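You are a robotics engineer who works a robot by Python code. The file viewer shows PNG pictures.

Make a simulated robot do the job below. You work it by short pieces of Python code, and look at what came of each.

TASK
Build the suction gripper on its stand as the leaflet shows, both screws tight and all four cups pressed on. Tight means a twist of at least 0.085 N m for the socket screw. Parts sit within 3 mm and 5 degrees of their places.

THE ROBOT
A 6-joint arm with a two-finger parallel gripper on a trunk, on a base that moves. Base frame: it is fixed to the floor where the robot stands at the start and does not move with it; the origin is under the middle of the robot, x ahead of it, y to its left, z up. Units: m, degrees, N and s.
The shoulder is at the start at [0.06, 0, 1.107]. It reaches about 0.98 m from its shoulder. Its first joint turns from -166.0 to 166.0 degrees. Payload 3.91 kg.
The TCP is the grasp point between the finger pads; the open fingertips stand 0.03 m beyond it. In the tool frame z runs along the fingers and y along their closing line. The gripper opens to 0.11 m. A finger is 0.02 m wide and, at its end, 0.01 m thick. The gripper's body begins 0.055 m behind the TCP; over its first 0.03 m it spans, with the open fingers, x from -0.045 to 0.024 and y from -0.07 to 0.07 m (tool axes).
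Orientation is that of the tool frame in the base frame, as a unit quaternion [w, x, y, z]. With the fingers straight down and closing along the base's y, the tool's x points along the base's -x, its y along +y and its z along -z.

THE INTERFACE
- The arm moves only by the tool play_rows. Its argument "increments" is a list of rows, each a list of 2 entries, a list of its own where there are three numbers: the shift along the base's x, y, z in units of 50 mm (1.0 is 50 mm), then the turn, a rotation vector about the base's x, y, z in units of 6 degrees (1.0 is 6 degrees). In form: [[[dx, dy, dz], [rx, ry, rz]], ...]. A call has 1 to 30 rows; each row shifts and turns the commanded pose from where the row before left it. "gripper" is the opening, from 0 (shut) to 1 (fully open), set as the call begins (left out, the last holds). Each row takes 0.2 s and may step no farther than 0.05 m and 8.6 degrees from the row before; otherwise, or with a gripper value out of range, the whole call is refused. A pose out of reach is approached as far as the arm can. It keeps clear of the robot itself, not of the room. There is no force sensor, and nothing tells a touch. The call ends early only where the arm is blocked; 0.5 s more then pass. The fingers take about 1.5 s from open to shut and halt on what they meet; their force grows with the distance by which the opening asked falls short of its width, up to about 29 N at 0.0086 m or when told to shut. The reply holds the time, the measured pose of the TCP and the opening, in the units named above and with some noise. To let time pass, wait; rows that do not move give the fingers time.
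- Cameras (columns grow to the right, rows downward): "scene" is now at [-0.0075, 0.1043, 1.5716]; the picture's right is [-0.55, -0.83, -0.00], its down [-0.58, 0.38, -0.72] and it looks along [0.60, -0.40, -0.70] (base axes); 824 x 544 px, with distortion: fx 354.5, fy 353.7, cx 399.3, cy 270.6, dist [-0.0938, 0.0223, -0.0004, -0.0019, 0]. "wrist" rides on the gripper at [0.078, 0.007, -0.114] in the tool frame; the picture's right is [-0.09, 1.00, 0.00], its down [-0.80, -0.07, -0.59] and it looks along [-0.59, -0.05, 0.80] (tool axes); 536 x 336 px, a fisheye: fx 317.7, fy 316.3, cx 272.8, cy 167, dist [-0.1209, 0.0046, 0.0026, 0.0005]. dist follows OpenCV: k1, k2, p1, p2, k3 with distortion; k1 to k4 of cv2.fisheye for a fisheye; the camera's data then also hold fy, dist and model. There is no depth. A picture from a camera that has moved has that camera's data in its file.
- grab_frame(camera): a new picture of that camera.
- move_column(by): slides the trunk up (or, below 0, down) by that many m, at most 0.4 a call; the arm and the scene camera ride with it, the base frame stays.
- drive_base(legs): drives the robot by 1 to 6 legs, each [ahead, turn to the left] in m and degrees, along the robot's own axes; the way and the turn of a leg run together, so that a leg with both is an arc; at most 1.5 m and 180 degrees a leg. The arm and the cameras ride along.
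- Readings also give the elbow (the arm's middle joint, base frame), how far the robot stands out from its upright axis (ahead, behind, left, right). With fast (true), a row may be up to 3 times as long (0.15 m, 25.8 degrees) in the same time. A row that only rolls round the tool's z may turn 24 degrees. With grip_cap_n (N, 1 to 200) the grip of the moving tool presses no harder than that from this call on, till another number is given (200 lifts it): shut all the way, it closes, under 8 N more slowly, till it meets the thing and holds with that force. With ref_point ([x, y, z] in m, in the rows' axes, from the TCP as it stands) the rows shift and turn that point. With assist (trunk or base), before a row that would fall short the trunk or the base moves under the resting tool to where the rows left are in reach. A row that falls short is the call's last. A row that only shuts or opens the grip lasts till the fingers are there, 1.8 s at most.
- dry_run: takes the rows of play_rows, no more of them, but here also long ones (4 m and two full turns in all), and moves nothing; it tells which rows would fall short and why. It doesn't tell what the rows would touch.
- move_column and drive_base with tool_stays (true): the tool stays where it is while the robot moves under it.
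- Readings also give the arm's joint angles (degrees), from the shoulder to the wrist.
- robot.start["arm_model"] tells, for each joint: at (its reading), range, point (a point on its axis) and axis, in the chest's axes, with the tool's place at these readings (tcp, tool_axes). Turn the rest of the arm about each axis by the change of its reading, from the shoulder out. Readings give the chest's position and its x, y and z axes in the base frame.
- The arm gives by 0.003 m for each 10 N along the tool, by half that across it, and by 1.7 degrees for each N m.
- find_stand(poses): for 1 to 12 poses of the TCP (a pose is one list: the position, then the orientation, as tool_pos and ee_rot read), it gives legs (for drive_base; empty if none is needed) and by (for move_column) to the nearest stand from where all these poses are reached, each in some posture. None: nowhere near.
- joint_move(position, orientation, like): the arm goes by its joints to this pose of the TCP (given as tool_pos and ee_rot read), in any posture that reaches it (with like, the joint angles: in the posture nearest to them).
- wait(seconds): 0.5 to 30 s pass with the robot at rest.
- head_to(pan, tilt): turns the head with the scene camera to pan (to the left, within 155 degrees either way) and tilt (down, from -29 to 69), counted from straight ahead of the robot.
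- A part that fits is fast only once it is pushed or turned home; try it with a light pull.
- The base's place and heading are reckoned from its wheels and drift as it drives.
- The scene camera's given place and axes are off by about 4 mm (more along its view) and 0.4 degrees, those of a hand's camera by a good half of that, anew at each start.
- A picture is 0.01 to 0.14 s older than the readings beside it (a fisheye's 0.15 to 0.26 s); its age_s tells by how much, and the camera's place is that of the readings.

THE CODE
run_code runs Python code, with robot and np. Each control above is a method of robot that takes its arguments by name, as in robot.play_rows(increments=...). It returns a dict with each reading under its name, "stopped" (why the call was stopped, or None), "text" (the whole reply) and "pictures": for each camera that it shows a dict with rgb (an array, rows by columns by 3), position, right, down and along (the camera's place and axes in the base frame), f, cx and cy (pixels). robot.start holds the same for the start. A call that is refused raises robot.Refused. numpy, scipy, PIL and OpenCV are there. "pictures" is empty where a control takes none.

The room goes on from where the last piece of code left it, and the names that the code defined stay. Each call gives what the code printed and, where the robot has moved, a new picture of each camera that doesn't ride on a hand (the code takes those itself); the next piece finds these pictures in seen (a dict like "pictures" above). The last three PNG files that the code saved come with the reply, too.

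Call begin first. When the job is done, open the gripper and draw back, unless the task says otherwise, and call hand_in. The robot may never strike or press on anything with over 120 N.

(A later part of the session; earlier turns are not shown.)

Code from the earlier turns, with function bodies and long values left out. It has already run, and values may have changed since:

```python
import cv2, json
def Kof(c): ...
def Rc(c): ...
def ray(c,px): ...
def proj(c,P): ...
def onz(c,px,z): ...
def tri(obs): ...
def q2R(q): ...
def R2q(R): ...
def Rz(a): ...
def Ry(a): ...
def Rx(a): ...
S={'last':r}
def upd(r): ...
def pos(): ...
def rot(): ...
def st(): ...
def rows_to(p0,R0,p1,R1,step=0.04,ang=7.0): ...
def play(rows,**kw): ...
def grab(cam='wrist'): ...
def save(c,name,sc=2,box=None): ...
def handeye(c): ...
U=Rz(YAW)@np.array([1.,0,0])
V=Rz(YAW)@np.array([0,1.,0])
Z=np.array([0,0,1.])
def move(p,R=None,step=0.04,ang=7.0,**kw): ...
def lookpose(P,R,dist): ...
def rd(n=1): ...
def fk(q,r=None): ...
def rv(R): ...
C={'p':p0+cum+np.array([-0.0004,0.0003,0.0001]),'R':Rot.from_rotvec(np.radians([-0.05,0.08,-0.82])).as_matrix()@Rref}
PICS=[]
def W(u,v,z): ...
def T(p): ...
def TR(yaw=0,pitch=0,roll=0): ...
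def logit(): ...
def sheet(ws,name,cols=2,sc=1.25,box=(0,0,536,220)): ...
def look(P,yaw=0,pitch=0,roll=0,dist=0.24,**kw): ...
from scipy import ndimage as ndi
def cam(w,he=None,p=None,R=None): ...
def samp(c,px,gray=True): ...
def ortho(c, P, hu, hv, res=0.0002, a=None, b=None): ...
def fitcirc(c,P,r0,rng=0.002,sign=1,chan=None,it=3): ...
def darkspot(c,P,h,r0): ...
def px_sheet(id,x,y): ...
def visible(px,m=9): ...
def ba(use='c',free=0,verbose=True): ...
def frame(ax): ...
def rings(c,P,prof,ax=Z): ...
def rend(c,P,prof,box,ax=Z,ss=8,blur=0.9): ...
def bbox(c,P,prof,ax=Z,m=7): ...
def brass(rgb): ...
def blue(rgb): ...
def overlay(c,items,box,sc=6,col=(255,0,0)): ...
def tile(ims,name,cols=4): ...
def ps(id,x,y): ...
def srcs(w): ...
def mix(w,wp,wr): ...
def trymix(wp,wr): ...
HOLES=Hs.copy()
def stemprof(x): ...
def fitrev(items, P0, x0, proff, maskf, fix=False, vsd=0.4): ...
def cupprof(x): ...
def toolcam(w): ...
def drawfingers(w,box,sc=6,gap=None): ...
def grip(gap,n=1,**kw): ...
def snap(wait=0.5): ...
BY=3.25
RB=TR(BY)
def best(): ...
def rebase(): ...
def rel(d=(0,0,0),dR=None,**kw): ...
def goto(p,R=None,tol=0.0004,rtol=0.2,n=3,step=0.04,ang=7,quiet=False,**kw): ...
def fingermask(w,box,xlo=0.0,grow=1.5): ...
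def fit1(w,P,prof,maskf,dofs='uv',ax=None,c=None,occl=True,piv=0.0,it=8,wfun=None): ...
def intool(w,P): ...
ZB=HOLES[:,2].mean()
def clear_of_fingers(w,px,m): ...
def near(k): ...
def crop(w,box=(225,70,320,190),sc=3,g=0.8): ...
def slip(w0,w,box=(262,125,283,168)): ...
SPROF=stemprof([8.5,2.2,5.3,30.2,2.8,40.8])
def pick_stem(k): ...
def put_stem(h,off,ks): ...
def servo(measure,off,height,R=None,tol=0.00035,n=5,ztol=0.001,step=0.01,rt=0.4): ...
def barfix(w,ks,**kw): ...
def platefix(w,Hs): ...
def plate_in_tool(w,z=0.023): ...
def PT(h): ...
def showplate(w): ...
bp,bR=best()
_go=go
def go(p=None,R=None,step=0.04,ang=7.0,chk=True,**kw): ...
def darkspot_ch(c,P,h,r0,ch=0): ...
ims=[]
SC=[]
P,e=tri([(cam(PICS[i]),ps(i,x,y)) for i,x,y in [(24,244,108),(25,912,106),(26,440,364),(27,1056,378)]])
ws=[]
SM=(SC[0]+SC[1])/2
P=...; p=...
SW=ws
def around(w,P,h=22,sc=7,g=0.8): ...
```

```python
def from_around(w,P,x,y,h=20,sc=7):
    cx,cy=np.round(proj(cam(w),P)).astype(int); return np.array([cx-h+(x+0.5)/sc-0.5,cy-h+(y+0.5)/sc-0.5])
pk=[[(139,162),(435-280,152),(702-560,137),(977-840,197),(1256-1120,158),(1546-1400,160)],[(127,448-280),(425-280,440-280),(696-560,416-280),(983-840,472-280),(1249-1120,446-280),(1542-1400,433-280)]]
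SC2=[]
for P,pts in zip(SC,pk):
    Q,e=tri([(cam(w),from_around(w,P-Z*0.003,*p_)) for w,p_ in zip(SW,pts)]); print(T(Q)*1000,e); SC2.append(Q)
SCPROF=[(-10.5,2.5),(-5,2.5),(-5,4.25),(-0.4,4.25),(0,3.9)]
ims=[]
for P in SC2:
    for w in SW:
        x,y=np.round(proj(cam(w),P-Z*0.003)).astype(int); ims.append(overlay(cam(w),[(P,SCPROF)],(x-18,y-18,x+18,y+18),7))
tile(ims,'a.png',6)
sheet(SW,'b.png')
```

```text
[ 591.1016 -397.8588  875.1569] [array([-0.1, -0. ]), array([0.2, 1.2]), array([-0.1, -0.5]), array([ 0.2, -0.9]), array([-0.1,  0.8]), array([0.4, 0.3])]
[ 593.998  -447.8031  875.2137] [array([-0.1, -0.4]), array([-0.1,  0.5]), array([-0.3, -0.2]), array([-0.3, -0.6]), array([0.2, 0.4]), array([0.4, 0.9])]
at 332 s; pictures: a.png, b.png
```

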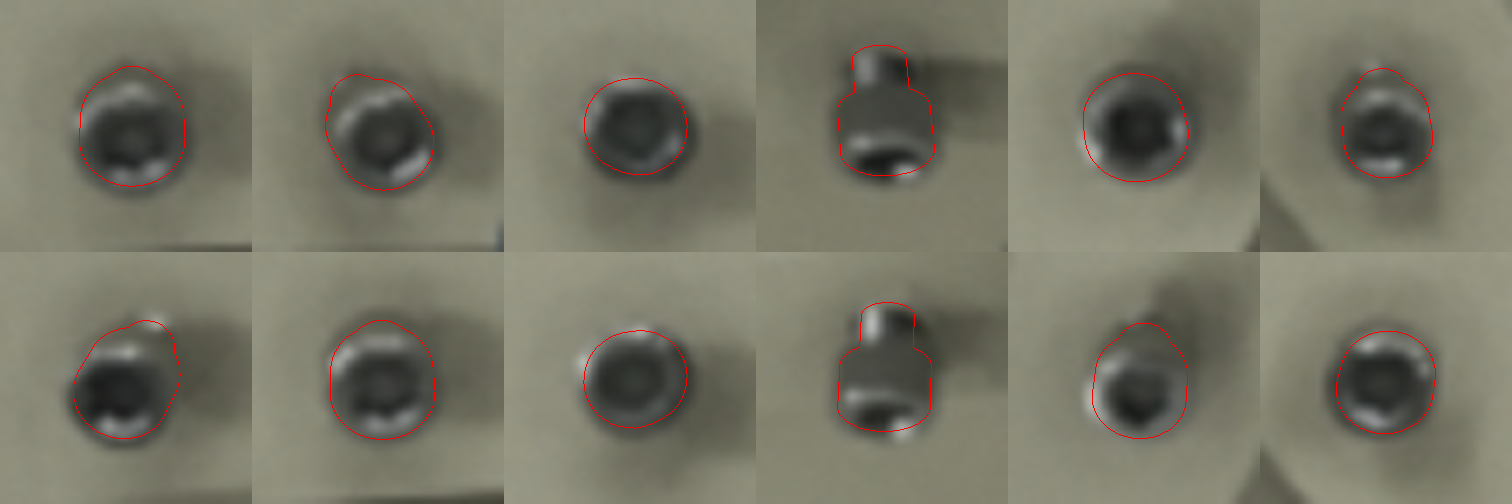

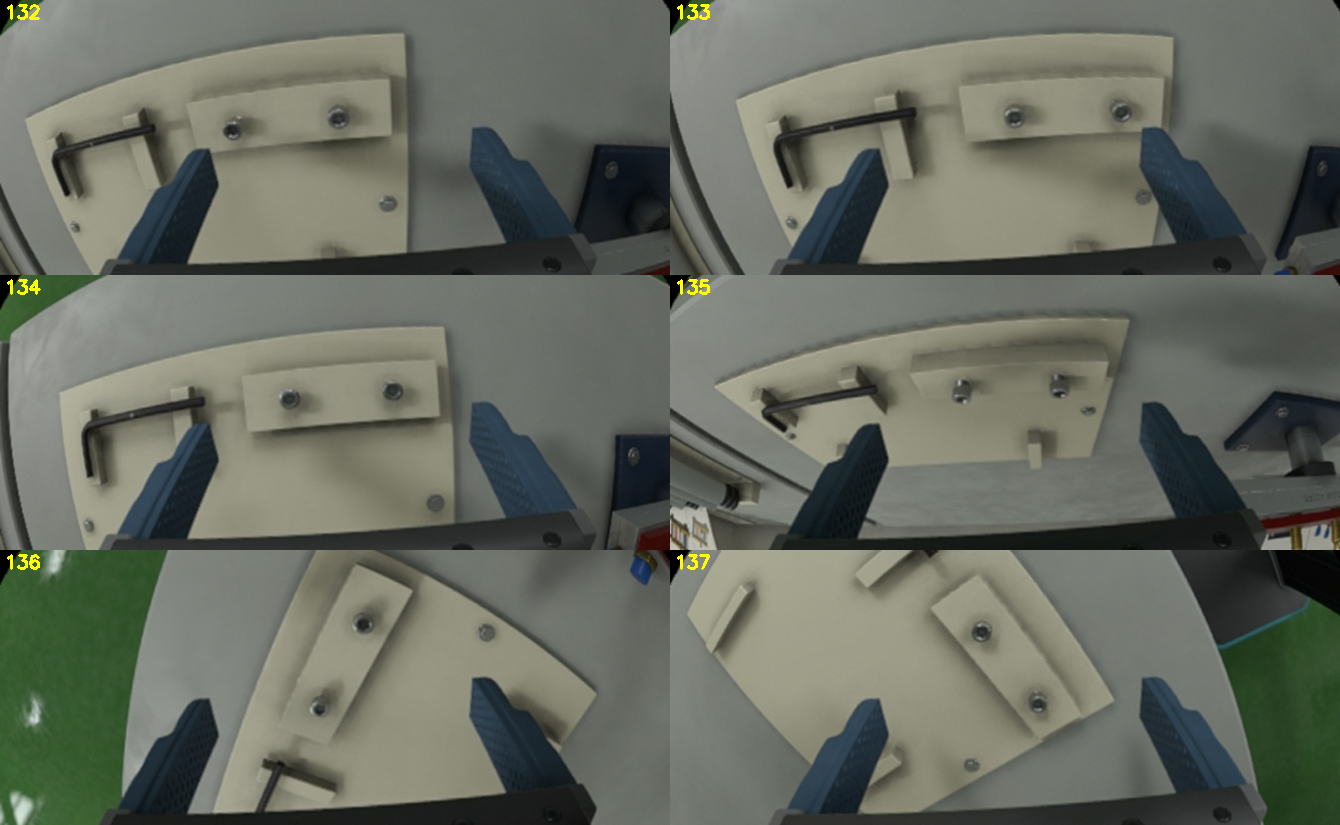

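```python
ZS=0.8756
SC=[np.array([p[0],p[1],ZS]) for p in SC2]
def socket(w,P,search=0.003,c=None):
    # dark socket inside a brighter rim
    c=c or cam(w); res=0.0001; h=search+0.0045
    im=ortho(c,P,h,h,res).astype(np.float32).mean(2)
    n=45; yy,xx=np.mgrid[-n:n+1,-n:n+1]; r=np.hypot(xx,yy)*res*1000
    im=np.minimum(im,np.percentile(im,80))
    inn=(r<2.1).astype(np.float32); ring=((r>2.7)&(r<3.9)).astype(np.float32)
    K=ring/ring.sum()-inn/inn.sum()
    s=cv2.matchTemplate(np.log(im+5),K,cv2.TM_CCORR); i,j=np.unravel_index(s.argmax(),s.shape)
    m=(s.shape[0]-1)/2
    return P+U*(m-i)*res+V*(m-j)*res
for w in SW: print([np.round(T(socket(w,P)-P)*1000,2)[:2] for P in SC])
def showsock(w,P,h=20,sc=7,prof=None):
    x,y=np.round(proj(cam(w),P-Z*0.002)).astype(int); c=dict(cam(w)); c['rgb']=np.clip((w['rgb']/255.)**0.75*255,0,255).astype(np.uint8)
    return overlay(c,[(P,prof or [(0,4.25),(0.01,4.25)]),(P,[(0,2.3),(0.01,2.3)])],(x-h,y-h,x+h,y+h),sc)
goto(SC[0]+Z*0.07,RB,n=1); print(grip(0.02))
goto(SC[0]+Z*0.04,RB,n=1)
w,Pm,e=servo(lambda w:socket(w,SC[0]),np.array([0,0,0.024]),0,tol=0.0003,n=7,ztol=0.0005)
print(T(Pm-SC[0])*1000,intool(w,Pm))
tile([showsock(w,Pm),crop(w,(230,70,310,150),4)],'a.png')
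```

```text
[array([-0. , -1.6]), array([-0.7, -0.6])]
[array([-0.6, -0.6]), array([-1. , -0.2])]
[array([-0.6, -0.7]), array([-0.3, -0.8])]
[array([ 0.3, -0.8]), array([ 0.2, -0.9])]
[array([-0.4,  0.3]), array([-0.3, -0.1])]
[array([-0.2, -1.2]), array([-0.6, -1.1])]
t 333.9 at [ 590.4 -397.8  945.6] err [-0.7  0.1 -0. ] [-0.21 -0.24 -0.2 ] tries 1 cmd-off [ 0.3  1.1 -2. ] gap 0.1099
0.0196
t 336.3 at [ 590.5 -398.   914.6] err [-0.6 -0.1 -1. ] [-0.11  0.07 -0.04] tries 1 cmd-off [ 1.6  1.9 -0.9] gap 0.0196
  servo 0 err [ 0.07 -0.   15.14] rot [-0.13  0.03  0.03]
  servo 1 err [ 0.34 -0.92  0.85] rot [-0.1   0.02 -0.01]
  servo 2 err [0.3  0.63 0.96] rot [-0.12  0.04 -0.02]
  servo 3 err [-0.59 -0.62  0.55] rot [-0.11  0.03 -0.04]
  servo 4 err [0.8  0.44 0.14] rot [-0.11  0.02  0.03]
  servo 5 err [0.74 0.58 0.17] rot [-0.11  0.02 -0.03]
  servo 6 err [0.63 0.48 0.17] rot [-0.11  0.02 -0.03]
[-0.7  0.4  0. ] [ 0.6606 -0.4401 24.167 ]
at 343 s; pictures: scene, a.png
```

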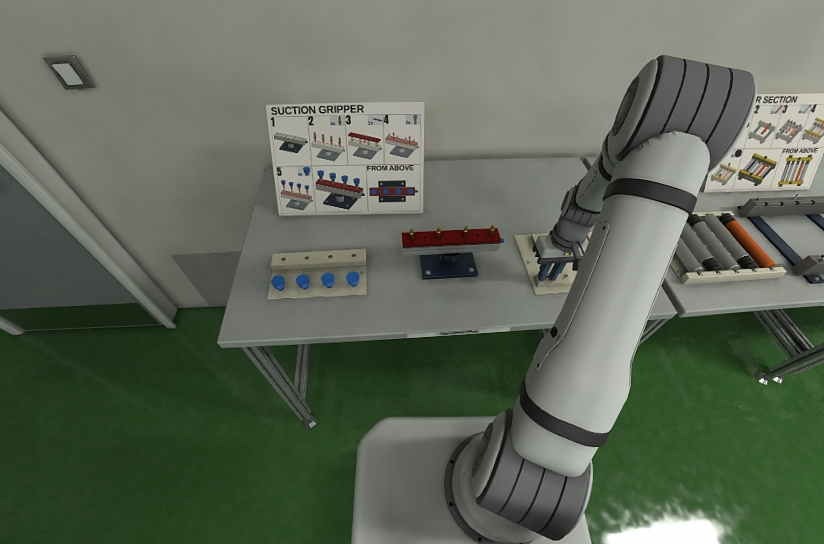

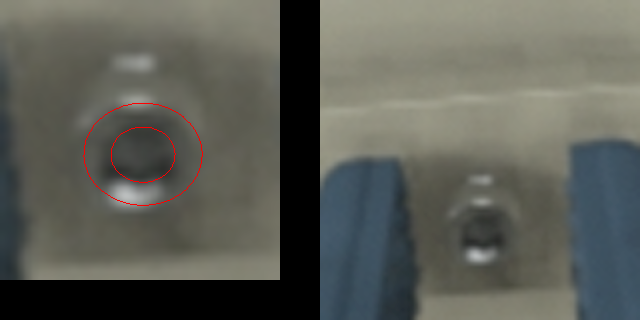

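```python
def socket(w,P,search=0.003,c=None,ri=2.7,r1=3.2,r2=4.2):
    c=c or cam(w); res=0.0001; h=search+0.0045
    im=ortho(c,P,h,h,res).astype(np.float32).mean(2)
    n=45; yy,xx=np.mgrid[-n:n+1,-n:n+1]; r=np.hypot(xx,yy)*res*1000
    inn=(r<ri).astype(np.float32); ring=((r>r1)&(r<r2)).astype(np.float32)
    K=ring/ring.sum()-inn/inn.sum()
    s=cv2.matchTemplate(np.log(im+5),K,cv2.TM_CCORR); i,j=np.unravel_index(s.argmax(),s.shape)
    m=(s.shape[0]-1)/2
    return P+U*(m-i)*res+V*(m-j)*res
for prm in [(2.1,2.7,3.9),(2.7,3.0,4.0),(2.7,3.2,4.2),(3.0,3.2,4.0)]:
    o=np.array([[T(socket(w_,P,ri=prm[0],r1=prm[1],r2=prm[2])-P)[:2]*1000 for P in SC] for w_ in SW]); print(prm,o.mean(0).ravel(),o.std(0).ravel(),intool(w,socket(w,SC[0],ri=prm[0],r1=prm[1],r2=prm[2])))
tile([showsock(w_,socket(w_,P),16,7) for P in SC for w_ in SW]+[showsock(w,socket(w,SC[0]),16,7)],'a.png',6)
```

```text
(2.1, 2.7, 3.9) [-0.25   -0.7667 -0.5    -0.65  ] [0.3253 0.585  0.3786 0.3202] [ 0.5719 -0.6454 24.1673]
(2.7, 3.0, 4.0) [-0.3167 -0.5167 -0.5333 -0.45  ] [0.3891 0.4525 0.3727 0.4193] [ 1.0712 -0.6173 24.1675]
(2.7, 3.2, 4.2) [-0.3167 -0.5167 -0.5    -0.4833] [0.3891 0.4525 0.3606 0.4259] [ 1.0712 -0.6173 24.1675]
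(3.0, 3.2, 4.0) [-0.35 -0.5  -0.55 -0.4 ] [0.4233 0.4546 0.3452 0.3916] [ 1.171  -0.6117 24.1675]
at 343 s; pictures: a.png
```

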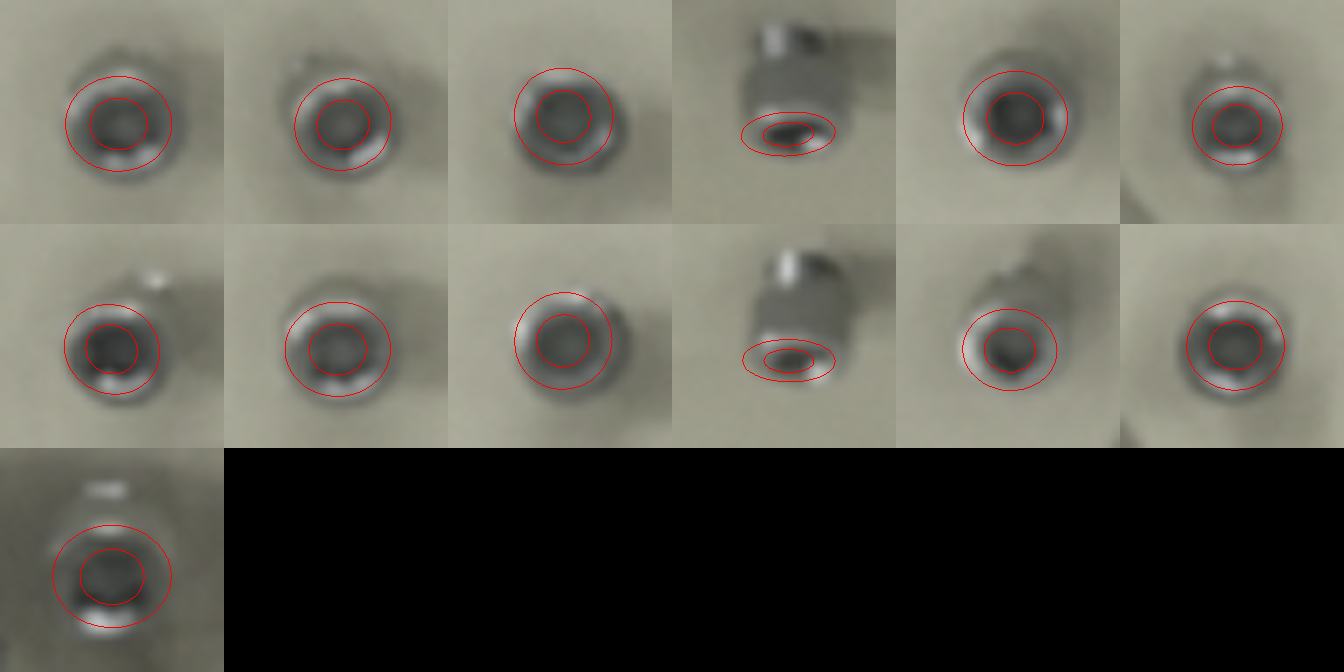

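```python
rel(W(-0.0005,-0.0003,0),quiet=True); w=snap(); Pm=socket(w,SC[0]); print(intool(w,Pm),T(w['bp'])*1000)
print('gap',grip(0.0,grip_cap_n=20)); w0=snap(); print(intool(w0,socket(w0,SC[0])))
rel(Z*0.005,quiet=True); w1=snap(); rel(Z*0.015,step=0.005,quiet=True); w2=snap(); rel(Z*0.03,step=0.01,quiet=True); w3=snap()
bx=(245,80,300,145)
tile([crop(x,bx,6,0.7) for x in (w,w0,w1,w2,w3)],'a.png',5); print(S['last']['finger_gap'])
```

```text
[-0.0279 -0.2073 23.5972] [ 590.47   -397.0031  899.1967]
gap 0.0089
[ 0.2294  0.7034 23.4349]
0.0089
at 350 s; pictures: scene, a.png
```

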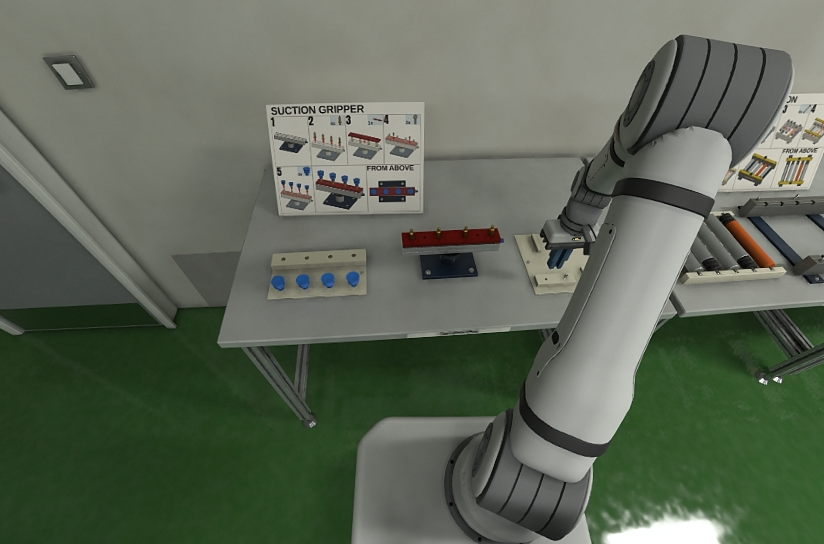

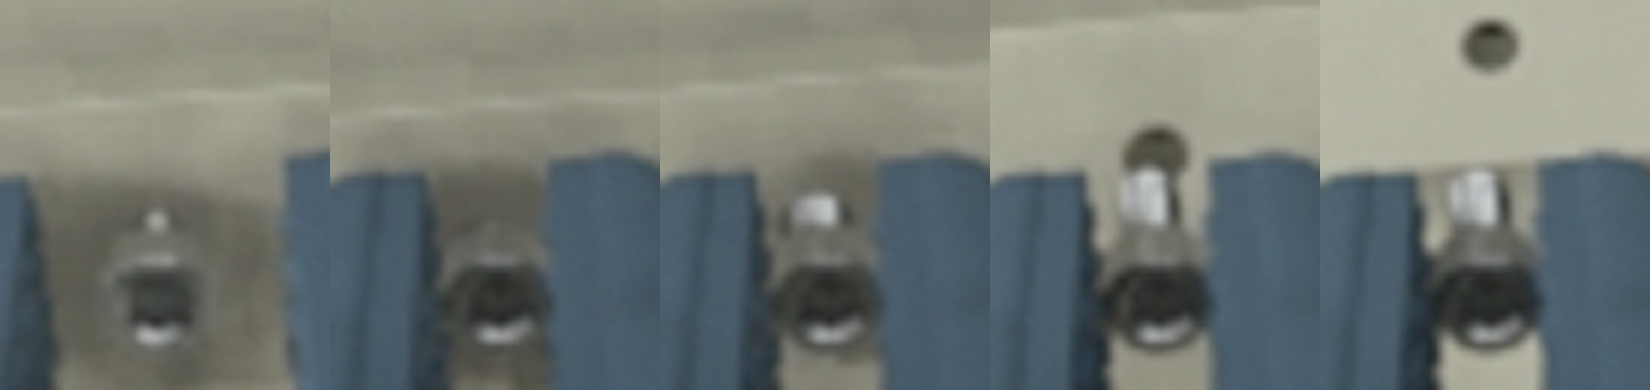

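```python
ZP=ZB+0.0115
SH={k:np.array([HOLES[k][0],HOLES[k][1],ZP]) for k in (1,4)}
def brass2(rgb):
    f=rgb.astype(np.float32); ch=(f[...,1]-f[...,2])/(f[...,1]+f[...,2]+10)
    return np.clip((ch-0.10)/(0.38-0.10),0,1)
UPROF=[(20,5.5)]+[(z,r+0.2) for z,r in SPROF if z>20]
def stemsfix(w,hs,ims=None):
    out=[]
    for h in hs:
        P,a,im,e=fit1(w,HOLES[h],[(11.5,5.5)]+UPROF,brass2); out.append(P-HOLES[h])
        if ims is not None: ims.append(im)
    return np.array(out)
def holefit(w,k):
    P,r_,e=fitcirc(cam(w),SH[k],0.003,0.002,chan=[1,-1,0],it=4); return P,r_,e
soff=np.array([0.0001,0.0001,0.0454])
goto([*best()[0][:2],1.045],n=1,tol=0.005,quiet=True)
p=SH[1]-RB@soff
goto([p[0],p[1],1.045],n=1,tol=0.005,quiet=True); goto(p+Z*0.018,n=2,step=0.015)
w=snap(); ims=[]; d=stemsfix(w,[0,2],ims); print(T(d)*1000); P,r_,e=holefit(w,1); print(T(P-SH[1])*1000,r_,e); P4,r_,e=holefit(w,4); print(T(P4-SH[4])*1000,r_,e)
c=cam(w); ims.append(overlay(c,[(P,[(0,3),(0.01,3)])],(245,80,300,145),6,(0,255,0)))
tile(ims,'b.png'); save(w,'a.png',3,(100,20,436,200))
```

```text
t 354.6 at [ 658.9  -95.8 1008. ] err [-0.  -1.1 -0.6] [-0.2   0.19 -0.06] tries 2 cmd-off [ 0.4  1.3 -1.5] gap 0.0089
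[[-1.045  -0.1527  0.    ]
 [-0.759   0.1735  0.    ]]
[-0.5999  0.0914  0.    ] 0.003270327307143497 0.20270778829645844
[-0.2291  0.2942  0.    ] 0.0027172035567505602 0.2374455739701969
at 355 s; pictures: scene, b.png, a.png
```

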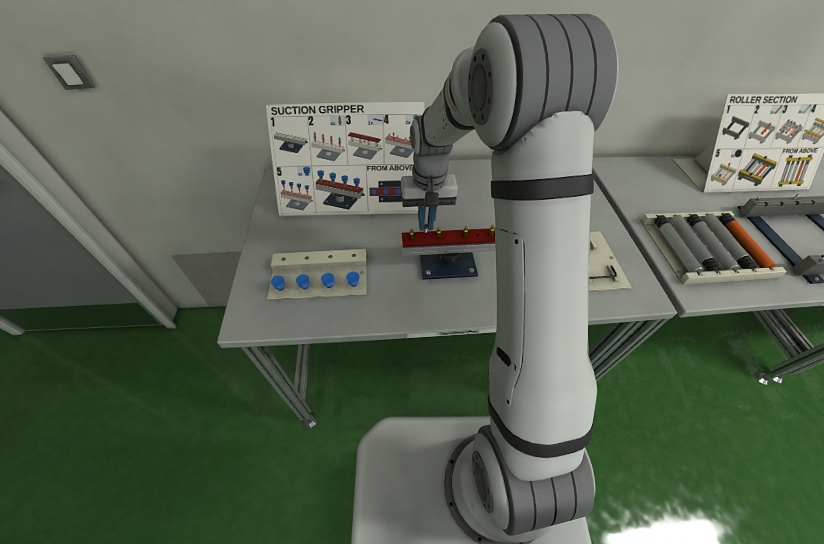

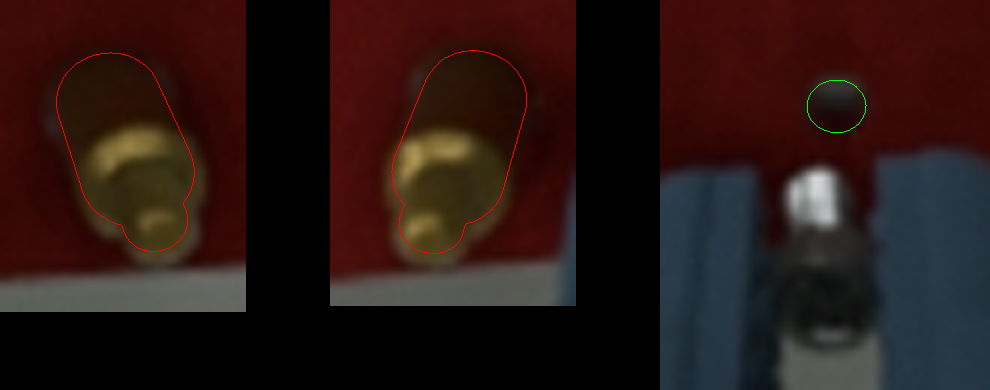

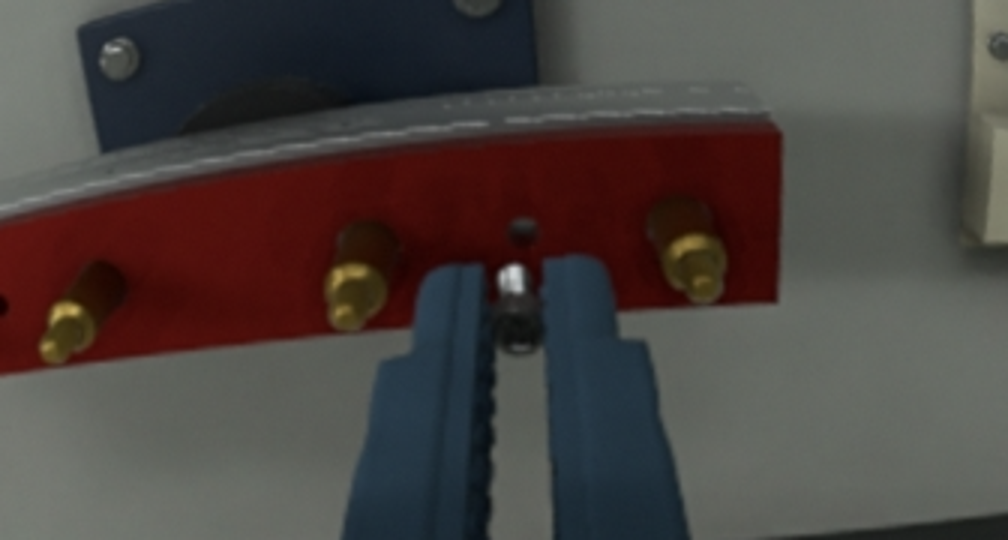

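```python
dH=P-SH[1]-d.mean(0)
meas=lambda w:SH[1]+stemsfix(w,[0,2]).mean(0)+dH
w,Hm,e=servo(meas,soff,0.003,tol=0.00035,n=7)
SCP=[(0,2.0),(0.5,2.5),(16,2.5),(16,4.6),(21.5,4.6),(22,4.2)]
def showscrew(w,Hm,so):
    c=cam(w); c['rgb']=np.clip((w['rgb']/255.)**0.65*255,0,255).astype(np.uint8)
    a=overlay(c,[(Hm,[(0,3.2),(0.01,3.2)])],(250,92,295,145),9,(0,255,0))
    b=overlay(c,[(w['bp']+w['bR']@so,SCP,-w['bR'][:,2])],(250,92,295,145),9,(0,255,0))
    return [crop(w,(250,92,295,145),9,0.65),a,b]
tile(showscrew(w,Hm,soff),'a.png')
```

```text
servo 0 err [ 0.44 -1.1  14.46] rot [-0.2   0.19 -0.06]
  servo 1 err [ 0.55 -0.02  1.16] rot [-0.22  0.18 -0.05]
  servo 2 err [0.04 0.01 0.12] rot [-0.19  0.19 -0.12]
at 358 s; pictures: scene, a.png
```

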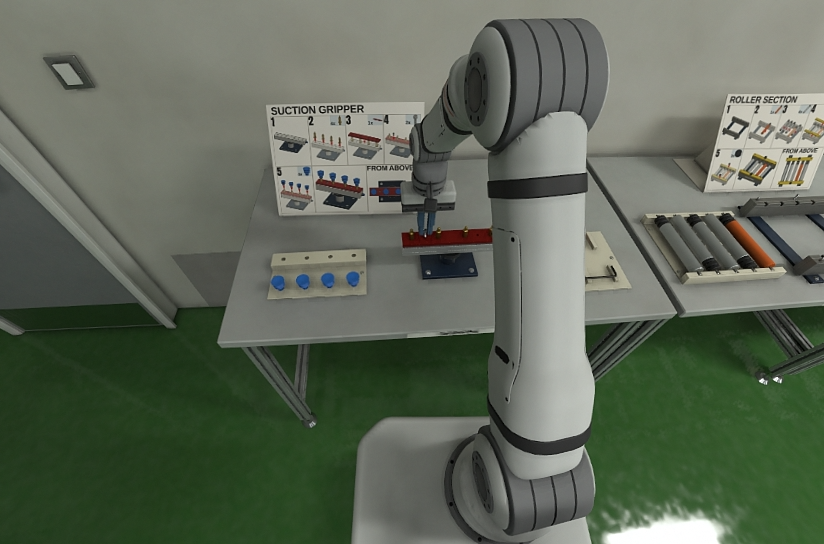

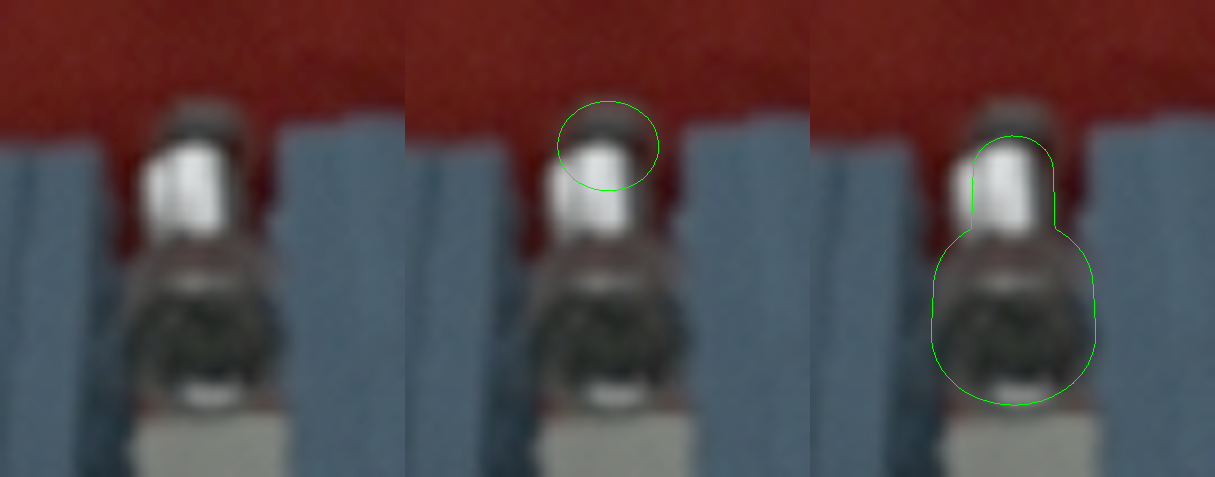

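```python
soff=np.array([0.0001,-0.0003,0.0454]); wr=w; z0=(C['p']-w['bp'])[2]; ims=[crop(w,(250,92,295,145),6,0.65)]
e=w['bp']+w['bR']@soff-Hm
for i,dz in enumerate((0.002,0.002,0.002,0.003,0.003,0.002,0.0015,0.0015)):
    rel(-Z*dz-np.array([e[0],e[1],0])*(0.6 if i<2 else 0.3),quiet=True)
    w=snap(); e=w['bp']+w['bR']@soff-meas(w); s_=slip(wr,w,(264,120,281,139)); lag=(C['p']-w['bp'])[2]-z0
    print(np.round(T(e)*1000,2),'lag',round(lag*1000,1),s_); ims.append(crop(w,(250,92,295,145),6,0.65))
    if abs(s_[1])>1.2 or lag<-0.0017: break
tile(ims,'a.png',5)
```

```text
[ 0.2  -0.37  1.33] lag -0.2 (np.float64(0.0), np.float64(0.0), 0.96)
[ 0.19 -0.44 -0.62] lag -0.3 (np.float64(0.0), np.float64(0.0), 0.97)
[ 0.01 -0.45 -2.61] lag -0.3 (np.float64(0.0), np.float64(0.0), 0.96)
[ 0.17 -0.38 -5.95] lag 0.1 (np.float64(0.0), np.float64(0.0), 0.94)
[-0.6  -0.16 -8.47] lag -0.4 (np.float64(-0.5), np.float64(-0.75), 0.8)
[ -0.06  -0.64 -10.42] lag -0.5 (np.float64(-0.5), np.float64(-1.25), 0.82)
at 364 s; pictures: scene, a.png
```

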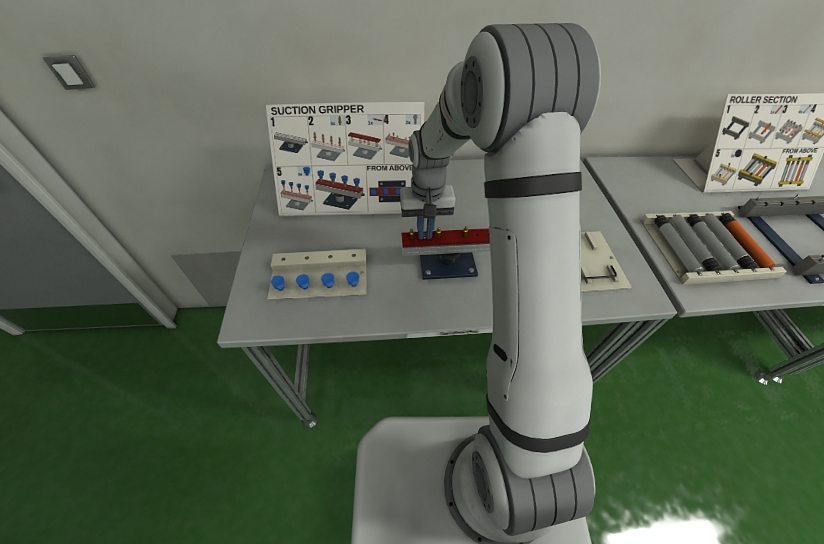

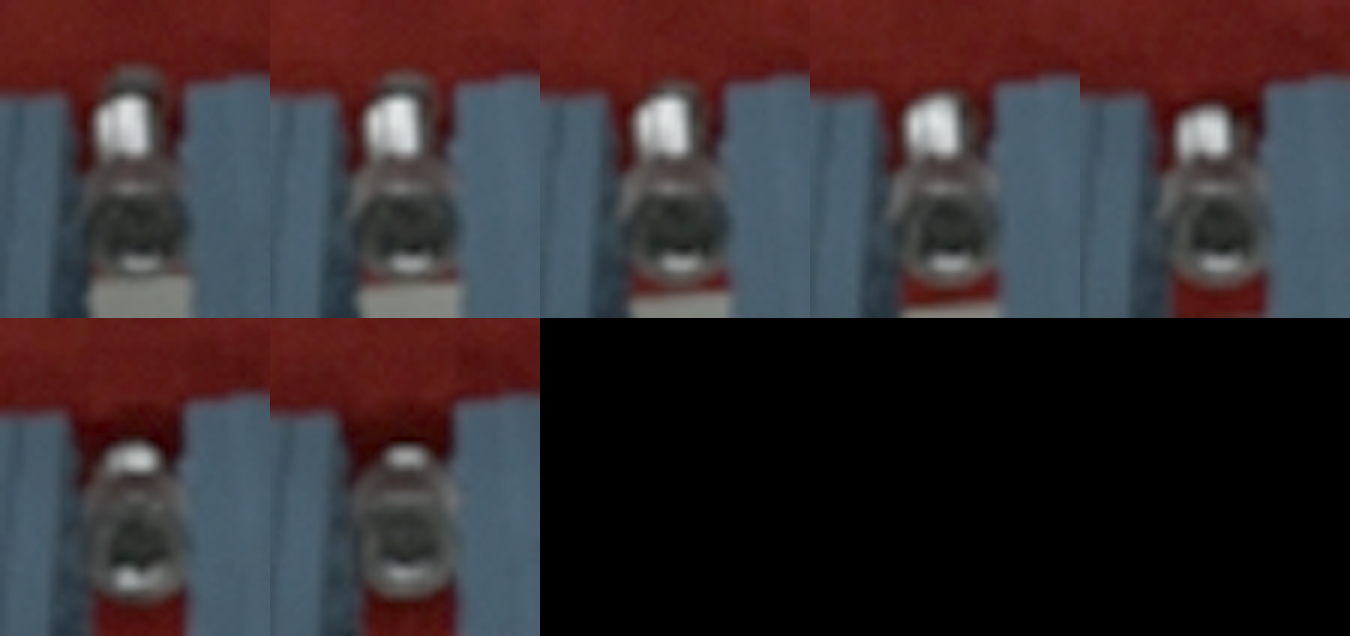

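```python
ims=[]
for i in range(5):
    rel(-Z*0.001,quiet=True)
    w=snap(); e=w['bp']+w['bR']@soff-meas(w); lag=(C['p']-w['bp'])[2]-z0
    print(np.round(T(e)*1000,2),'lag',round(lag*1000,1),w['gap'],w['q']); ims.append(crop(w,(250,92,295,145),6,0.65))
    if lag<-0.0018 or e[2]<-0.0142: break
tile(ims,'a.png',5)
```

```text
[  0.3   -0.58 -11.11] lag -0.8 0.009 [-10.3, 32.4, 0.0, 103.5, -0.4, 44.4, 6.6]
[  0.15  -0.58 -11.11] lag -1.8 0.009 [-10.3, 32.4, 0.0, 103.5, -0.3, 44.3, 6.6]
[  0.18  -0.6  -11.1 ] lag -2.8 0.009 [-10.3, 32.4, 0.0, 103.5, -0.4, 44.3, 6.6]
at 367 s; pictures: scene, a.png
```

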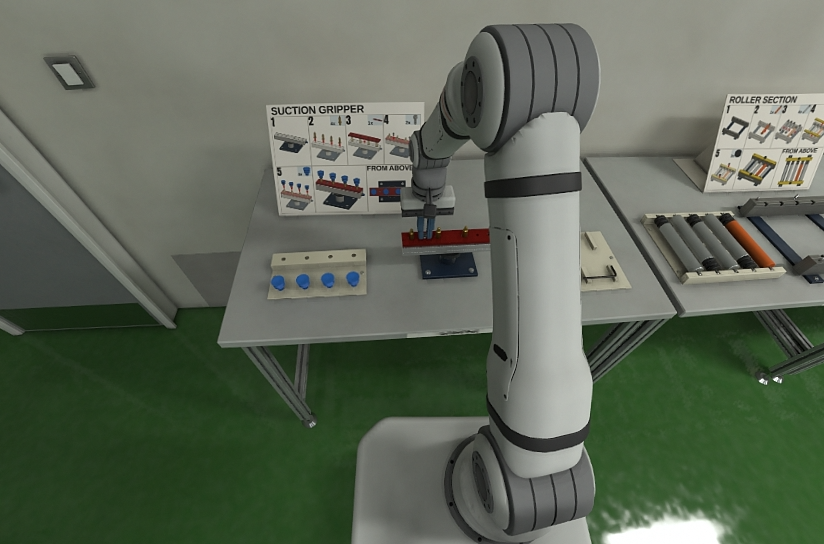

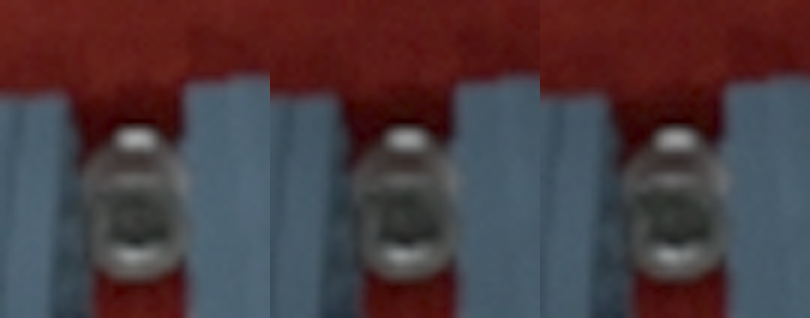

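```python
def yawnow(): return -S['last']['joint angles'][6]
def turn(deg,dz=0.0,d=(0,0,0),ang=8.0,**kw):
    n=int(np.ceil(abs(deg)/ang)); sh=(np.array(d)+Z*dz)/n
    r=play([[list(map(float,sh/0.05)),[0,0,float(deg/n/6)]]]*n,**kw)
    C['p']=C['p']+sh*n; C['R']=Rz(deg)@C['R']
    if r.get('stopped'): raise RuntimeError(r['text'])
    return r
def status(k,tag=''):
    bp,bR=best(); e=bp+bR@np.array([0,0,0.03])-SH[k]; er=rv(bR@C['R'].T)
    print(tag,'t',S['last']['time_s'],'j6',S['last']['joint angles'][6],'fingertip',np.round(T(e)*1000,2),'cmd-off',np.round(T(C['p']-bp)*1000,1),'rerr',np.round(T(er),2),'tilt',np.round(np.degrees(T(bR[:,2])[:2]),2),'gap',S['last']['finger_gap'])
rel(Z*0.001,quiet=True); status(1,'start'); ims=[]
for a in (80,85):
    turn(a); status(1); ims.append(crop(snap(),(250,92,295,145),5,0.65))
for a in (-80,-80,-80,-80):
    turn(a,-0.0002); status(1); ims.append(crop(snap(),(250,92,295,145),5,0.65))
tile(ims,'a.png',6)
```

```text
start t 367.5 j6 6.6 fingertip [ 0.12 -0.26  4.3 ] cmd-off [-0.3  1.7 -3.5] rerr [-0.15 -0.13 -0.21] tilt [-0.18 -0.3 ] gap 0.009
 t 369.9 j6 -73.8 fingertip [0.47 0.15 3.41] cmd-off [-0.5  1.4 -2.6] rerr [ 0.2  -0.03 -0.05] tilt [ 0.12 -0.13] gap 0.0092
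 t 372.9 j6 -159.3 fingertip [0.65 0.42 2.46] cmd-off [-0.7  1.3 -1.6] rerr [ 0.14  0.2  -0.02] tilt [0.13 0.2 ] gap 0.0092
 t 375.8 j6 -79.0 fingertip [0.54 0.43 2.71] cmd-off [-0.5  1.2 -2.1] rerr [ 0.36 -0.16  0.  ] tilt [0.29 0.05] gap 0.0091
 t 378.6 j6 1.6 fingertip [0.43 0.47 2.39] cmd-off [-0.6  1.  -2. ] rerr [-0.06 -0.18 -0.27] tilt [-0.11 -0.24] gap 0.0087
 t 381.4 j6 81.2 fingertip [0.7  0.51 2.36] cmd-off [-0.8  1.1 -2.1] rerr [-0.23 -0.15 -0.18] tilt [-0.07  0.02] gap 0.0087
 t 384.3 j6 161.0 fingertip [ 0.16 -0.23  1.87] cmd-off [-0.3  1.9 -1.8] rerr [-0.13  0.37 -0.22] tilt [-0.16  0.13] gap 0.0087
at 385 s; pictures: scene, a.png
```

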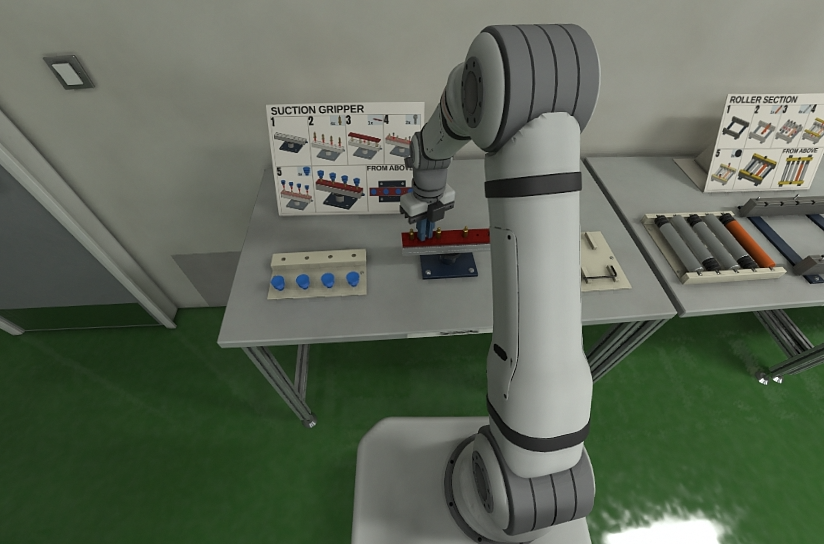

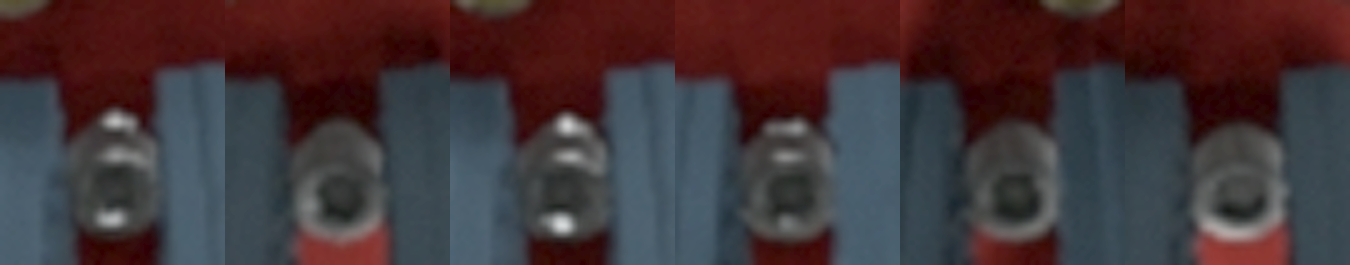

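```python
w0=snap()
rel(Z*0.0015,quiet=True); status(1)
rel(Z*0.0015,quiet=True); status(1); w1=snap()
rel(-Z*0.0025,quiet=True); status(1); w2=snap()
print(grip(0.018)); status(1); w3=snap()
tile([crop(x,(245,88,300,145),6,0.65) for x in (w0,w1,w2,w3)],'a.png',4)
```

```text
t 385.6 j6 160.9 fingertip [-0.14 -0.29  1.9 ] cmd-off [-0.1  2.  -0.4] rerr [-0.16  0.47 -0.11] tilt [-0.26  0.11] gap 0.0087
 t 386.1 j6 161.0 fingertip [-0.03  0.03  1.85] cmd-off [-0.2  1.6  1.2] rerr [-0.3   0.51 -0.01] tilt [-0.3  -0.04] gap 0.0088
 t 387.0 j6 160.9 fingertip [ 0.93 -0.26  2.25] cmd-off [-1.1  1.9 -1.7] rerr [-0.21  0.35 -0.06] tilt [-0.14  0.05] gap 0.0087
0.0176
 t 388.3 j6 160.9 fingertip [0.91 0.03 3.04] cmd-off [-1.1  1.7 -2.5] rerr [-0.13  0.37 -0.11] tilt [-0.16  0.13] gap 0.0176
at 389 s; pictures: scene, a.png
```

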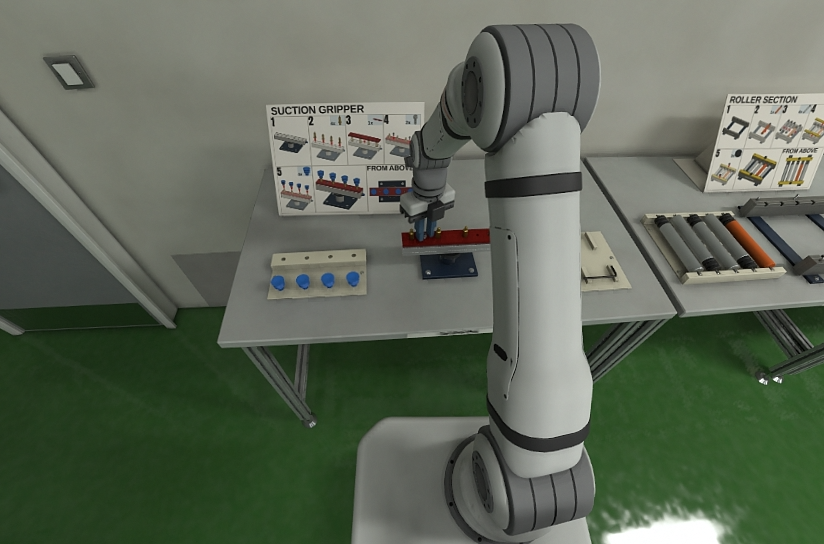

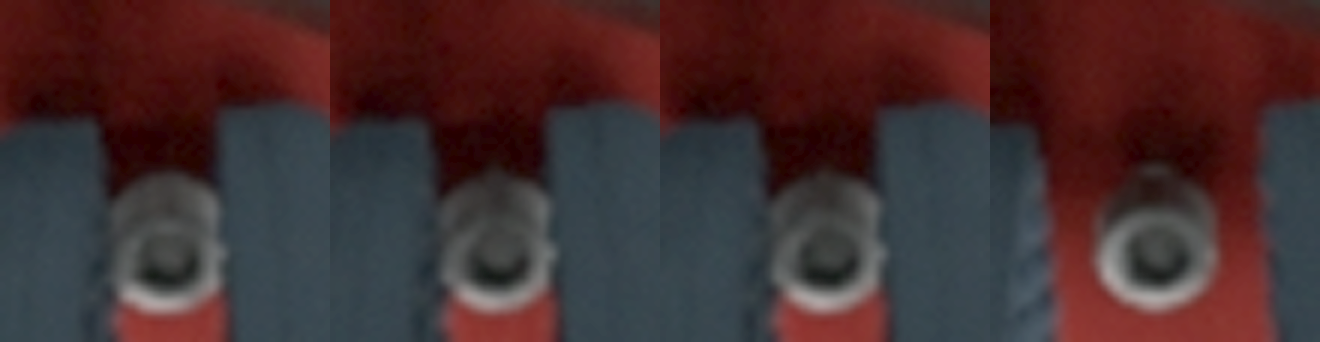

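```python
def grey(rgb):
    f=rgb.astype(np.float32); ch=(f[...,0]-f[...,1])/(f[...,0]+f[...,1]+8)
    return np.clip((0.58-ch)/0.5,0,1)
def headfit(w,k,h):
    # outline of the head's top half against the red plate; returns centre at assumed height h
    P=SH[k]+Z*h; c=cam(w)
    P,r_,e=fitcirc(c,socket(w,P,0.002),0.0028,0.001,it=3)
    return P,r_,e
def headtri(ws,k,h):
    ob=[]
    for w in ws:
        P=socket(w,SH[k]+Z*h,0.0025); ob.append((cam(w),proj(cam(w),P)))
    P,e=tri(ob); return P,e
def tipgo(k,h,tol=0.0004,n=4,xy=None):
    tgt=(SH[k] if xy is None else np.array([xy[0],xy[1],ZP]))+Z*h
    for i in range(n):
        bp,bR=best(); t=T(bp+bR@np.array([0,0,0.03])-tgt)
        if np.abs(t).max()<tol: break
        t=np.sign(t)*np.maximum(np.abs(t)*0.6,np.abs(t)-0.0005); rel(-W(*t),quiet=True,step=0.005)
def windback(k,h,n=4):
    ws=[snap()]; tot=S['last']['joint angles'][6]+162
    for i in range(n): turn(tot/n); ws.append(snap())
    P,e=headtri(ws,k,h); print('head top',np.round(T(P-SH[k])*1000,2),np.round(np.abs(e).max(),1)); return P,ws
def stroke(k,deg=324,dz=-0.0007,n=4,cap=200,pics=False):
    g=grip(0.0,grip_cap_n=cap); status(k,'shut'); ws=[snap()] if pics else []
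    for i in range(n):
        turn(-deg/n,dz/n); status(k)
        if pics: ws.append(snap())
    return ws
P,ws=windback(1,0.0085); HT=[P]
tile([showsock(w,P,18,7,[(-5,4.6),(0,4.6)]) for w in ws],'a.png',5)
tipgo(1,0.0028,xy=P); status(1,'before')
stroke(1,cap=20); print(grip(0.018)); status(1,'open')
P,ws=windback(1,0.008); HT.append(P)
tile([showsock(w,P,18,7,[(-5,4.6),(0,4.6)]) for w in ws],'b.png',5)
```

```text
head top [-0.15 -0.27  9.68] 1.6
before t 401.8 j6 -162.1 fingertip [0.11 0.07 2.64] cmd-off [-0.2  1.6 -2.1] rerr [ 0.02  0.36 -0.05] tilt [-0.03  0.1 ] gap 0.0176
shut t 402.7 j6 -162.1 fingertip [-0.17  0.02  3.35] cmd-off [ 0.   1.7 -2.8] rerr [ 0.04  0.39 -0.05] tilt [-0.06  0.13] gap 0.009
 t 405.3 j6 -81.1 fingertip [-0.12  0.81  2.56] cmd-off [ 0.1  0.9 -2.2] rerr [ 0.48 -0.02  0.08] tilt [0.15 0.17] gap 0.0089
 t 407.8 j6 0.7 fingertip [0.08 0.33 2.64] cmd-off [-0.1  1.1 -2.5] rerr [-0.24 -0.35  0.03] tilt [ 0.06 -0.42] gap 0.009
 t 410.4 j6 81.6 fingertip [ 0.22 -0.24  2.35] cmd-off [-0.4  1.7 -2.3] rerr [-0.66  0.02 -0.04] tilt [-0.25 -0.4 ] gap 0.0089
 t 413.1 j6 162.0 fingertip [-0.06 -0.7   2.93] cmd-off [-0.1  2.3 -3.1] rerr [-0.26  0.35  0.01] tilt [-0.13  0.  ] gap 0.0089
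0.0177
open t 413.6 j6 162.1 fingertip [ 0.62 -0.26  3.66] cmd-off [-0.8  1.9 -3.8] rerr [-0.26  0.35 -0.1 ] tilt [-0.13  0.  ] gap 0.0177
head top [-0.36 -0.09  8.95] 1.9
at 426 s; pictures: scene, a.png, b.png
```

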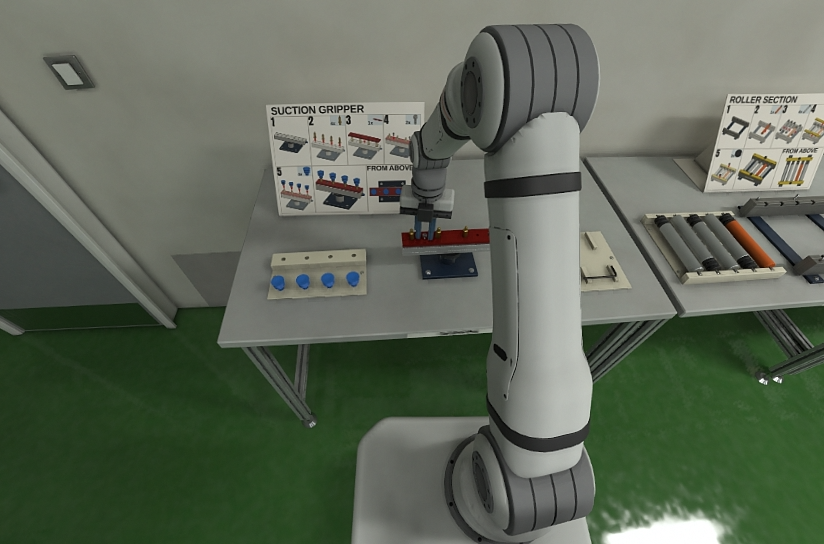

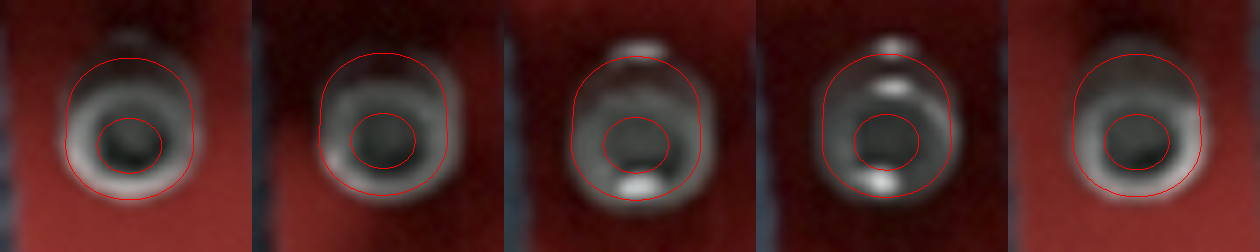

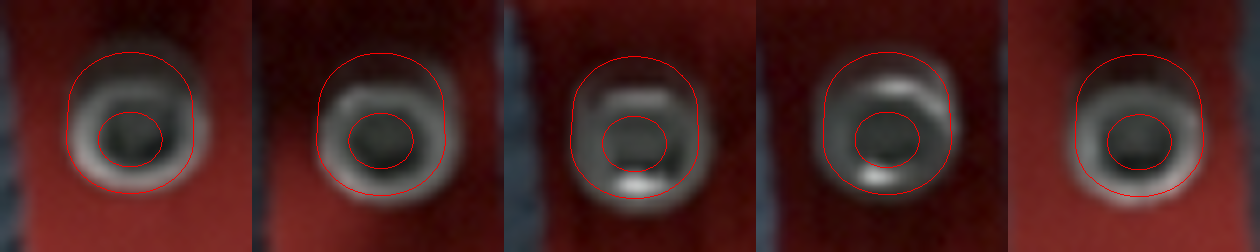

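```python
ims=[]
for s in range(3):
    tipgo(1,0.0018,xy=SH[1]+W(-0.0001,0,0)); status(1,'before')
    stroke(1,cap=200,n=3); print(grip(0.018))
    P,ws=windback(1,HT[-1][2]-ZP-0.0008); HT.append(P); ims+=[showsock(w,P,18,6,[(-6,5),(0,5)]) for w in ws]
tile(ims,'a.png',5)
```

```text
before t 427.8 j6 -162.2 fingertip [ 0.57 -0.73  2.08] cmd-off [-0.4  1.1 -3.6] rerr [-0.06  0.53 -0.04] tilt [-0.2   0.02] gap 0.0177
shut t 428.6 j6 -162.8 fingertip [ 1.02 -0.27  1.71] cmd-off [-0.9  0.7 -3.2] rerr [0.02 0.54 0.5 ] tilt [-0.21  0.1 ] gap 0.0089
 t 431.8 j6 -54.5 fingertip [ 0.11 -0.77  1.31] cmd-off [ 0.1  1.1 -3.1] rerr [0.34 0.04 0.42] tilt [-0.06 -0.  ] gap 0.0089
 t 435.0 j6 53.8 fingertip [-0.09  0.03  0.88] cmd-off [ 0.1  0.4 -2.9] rerr [-0.09  0.02  0.07] tilt [-0.33  0.03] gap 0.0088
 t 438.1 j6 161.3 fingertip [ 0.42 -0.37  1.2 ] cmd-off [-0.3  0.9 -3.4] rerr [0.01 0.37 0.2 ] tilt [-0.16  0.27] gap 0.0086
0.0174
head top [-0.26 -0.14  8.32] 1.3
before t 453.2 j6 -161.4 fingertip [-0.24 -0.14  2.36] cmd-off [ 0.   1.  -4.4] rerr [0.01 0.28 0.46] tilt [0.05 0.09] gap 0.0174
shut t 453.7 j6 -161.4 fingertip [-0.42  0.07  1.62] cmd-off [ 0.2  0.8 -3.6] rerr [0.05 0.36 0.4 ] tilt [-0.04  0.13] gap 0.0088
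 t 456.9 j6 -53.0 fingertip [0.28 0.45 2.27] cmd-off [-0.4  0.3 -4.5] rerr [ 0.17 -0.34  0.53] tilt [ 0.31 -0.17] gap 0.0087
 t 460.1 j6 54.6 fingertip [ 0.25 -0.98  1.05] cmd-off [-0.5  1.7 -3.5] rerr [-0.19 -0.33  0.62] tilt [ 0.02 -0.06] gap 0.0087
 t 463.2 j6 162.4 fingertip [-0.9  -0.17  1.03] cmd-off [ 0.5  1.  -3.7] rerr [-0.18  0.51  0.58] tilt [-0.29  0.08] gap 0.0086
0.0178
head top [-0.25 -0.28  7.38] 1.3
before t 477.8 j6 -162.4 fingertip [-0.39  0.89  1.75] cmd-off [ 0.5  0.1 -4.2] rerr [0.14 0.48 0.91] tilt [-0.15  0.22] gap 0.0178
shut t 478.7 j6 -162.9 fingertip [0.51 0.27 2.3 ] cmd-off [-0.4  0.7 -4.8] rerr [0.03 0.49 1.36] tilt [-0.17  0.11] gap 0.0083
 t 481.9 j6 -54.1 fingertip [ 0.4  -0.12  1.51] cmd-off [-0.2  0.9 -4.2] rerr [ 0.14 -0.07  1.03] tilt [ 0.05 -0.2 ] gap 0.0082
 t 485.0 j6 53.9 fingertip [-0.18 -0.04  1.3 ] cmd-off [ 0.3  0.8 -4.2] rerr [-0.43 -0.13  1.18] tilt [-0.18 -0.31] gap 0.0082
 t 488.3 j6 161.3 fingertip [-0.35 -0.08  1.55] cmd-off [ 0.5  1.1 -4.7] rerr [-0.13  0.37  1.2 ] tilt [-0.16  0.13] gap 0.0082
0.0183
head top [-0.32 -0.23  6.19] 1.6
at 502 s; pictures: scene, a.png
```

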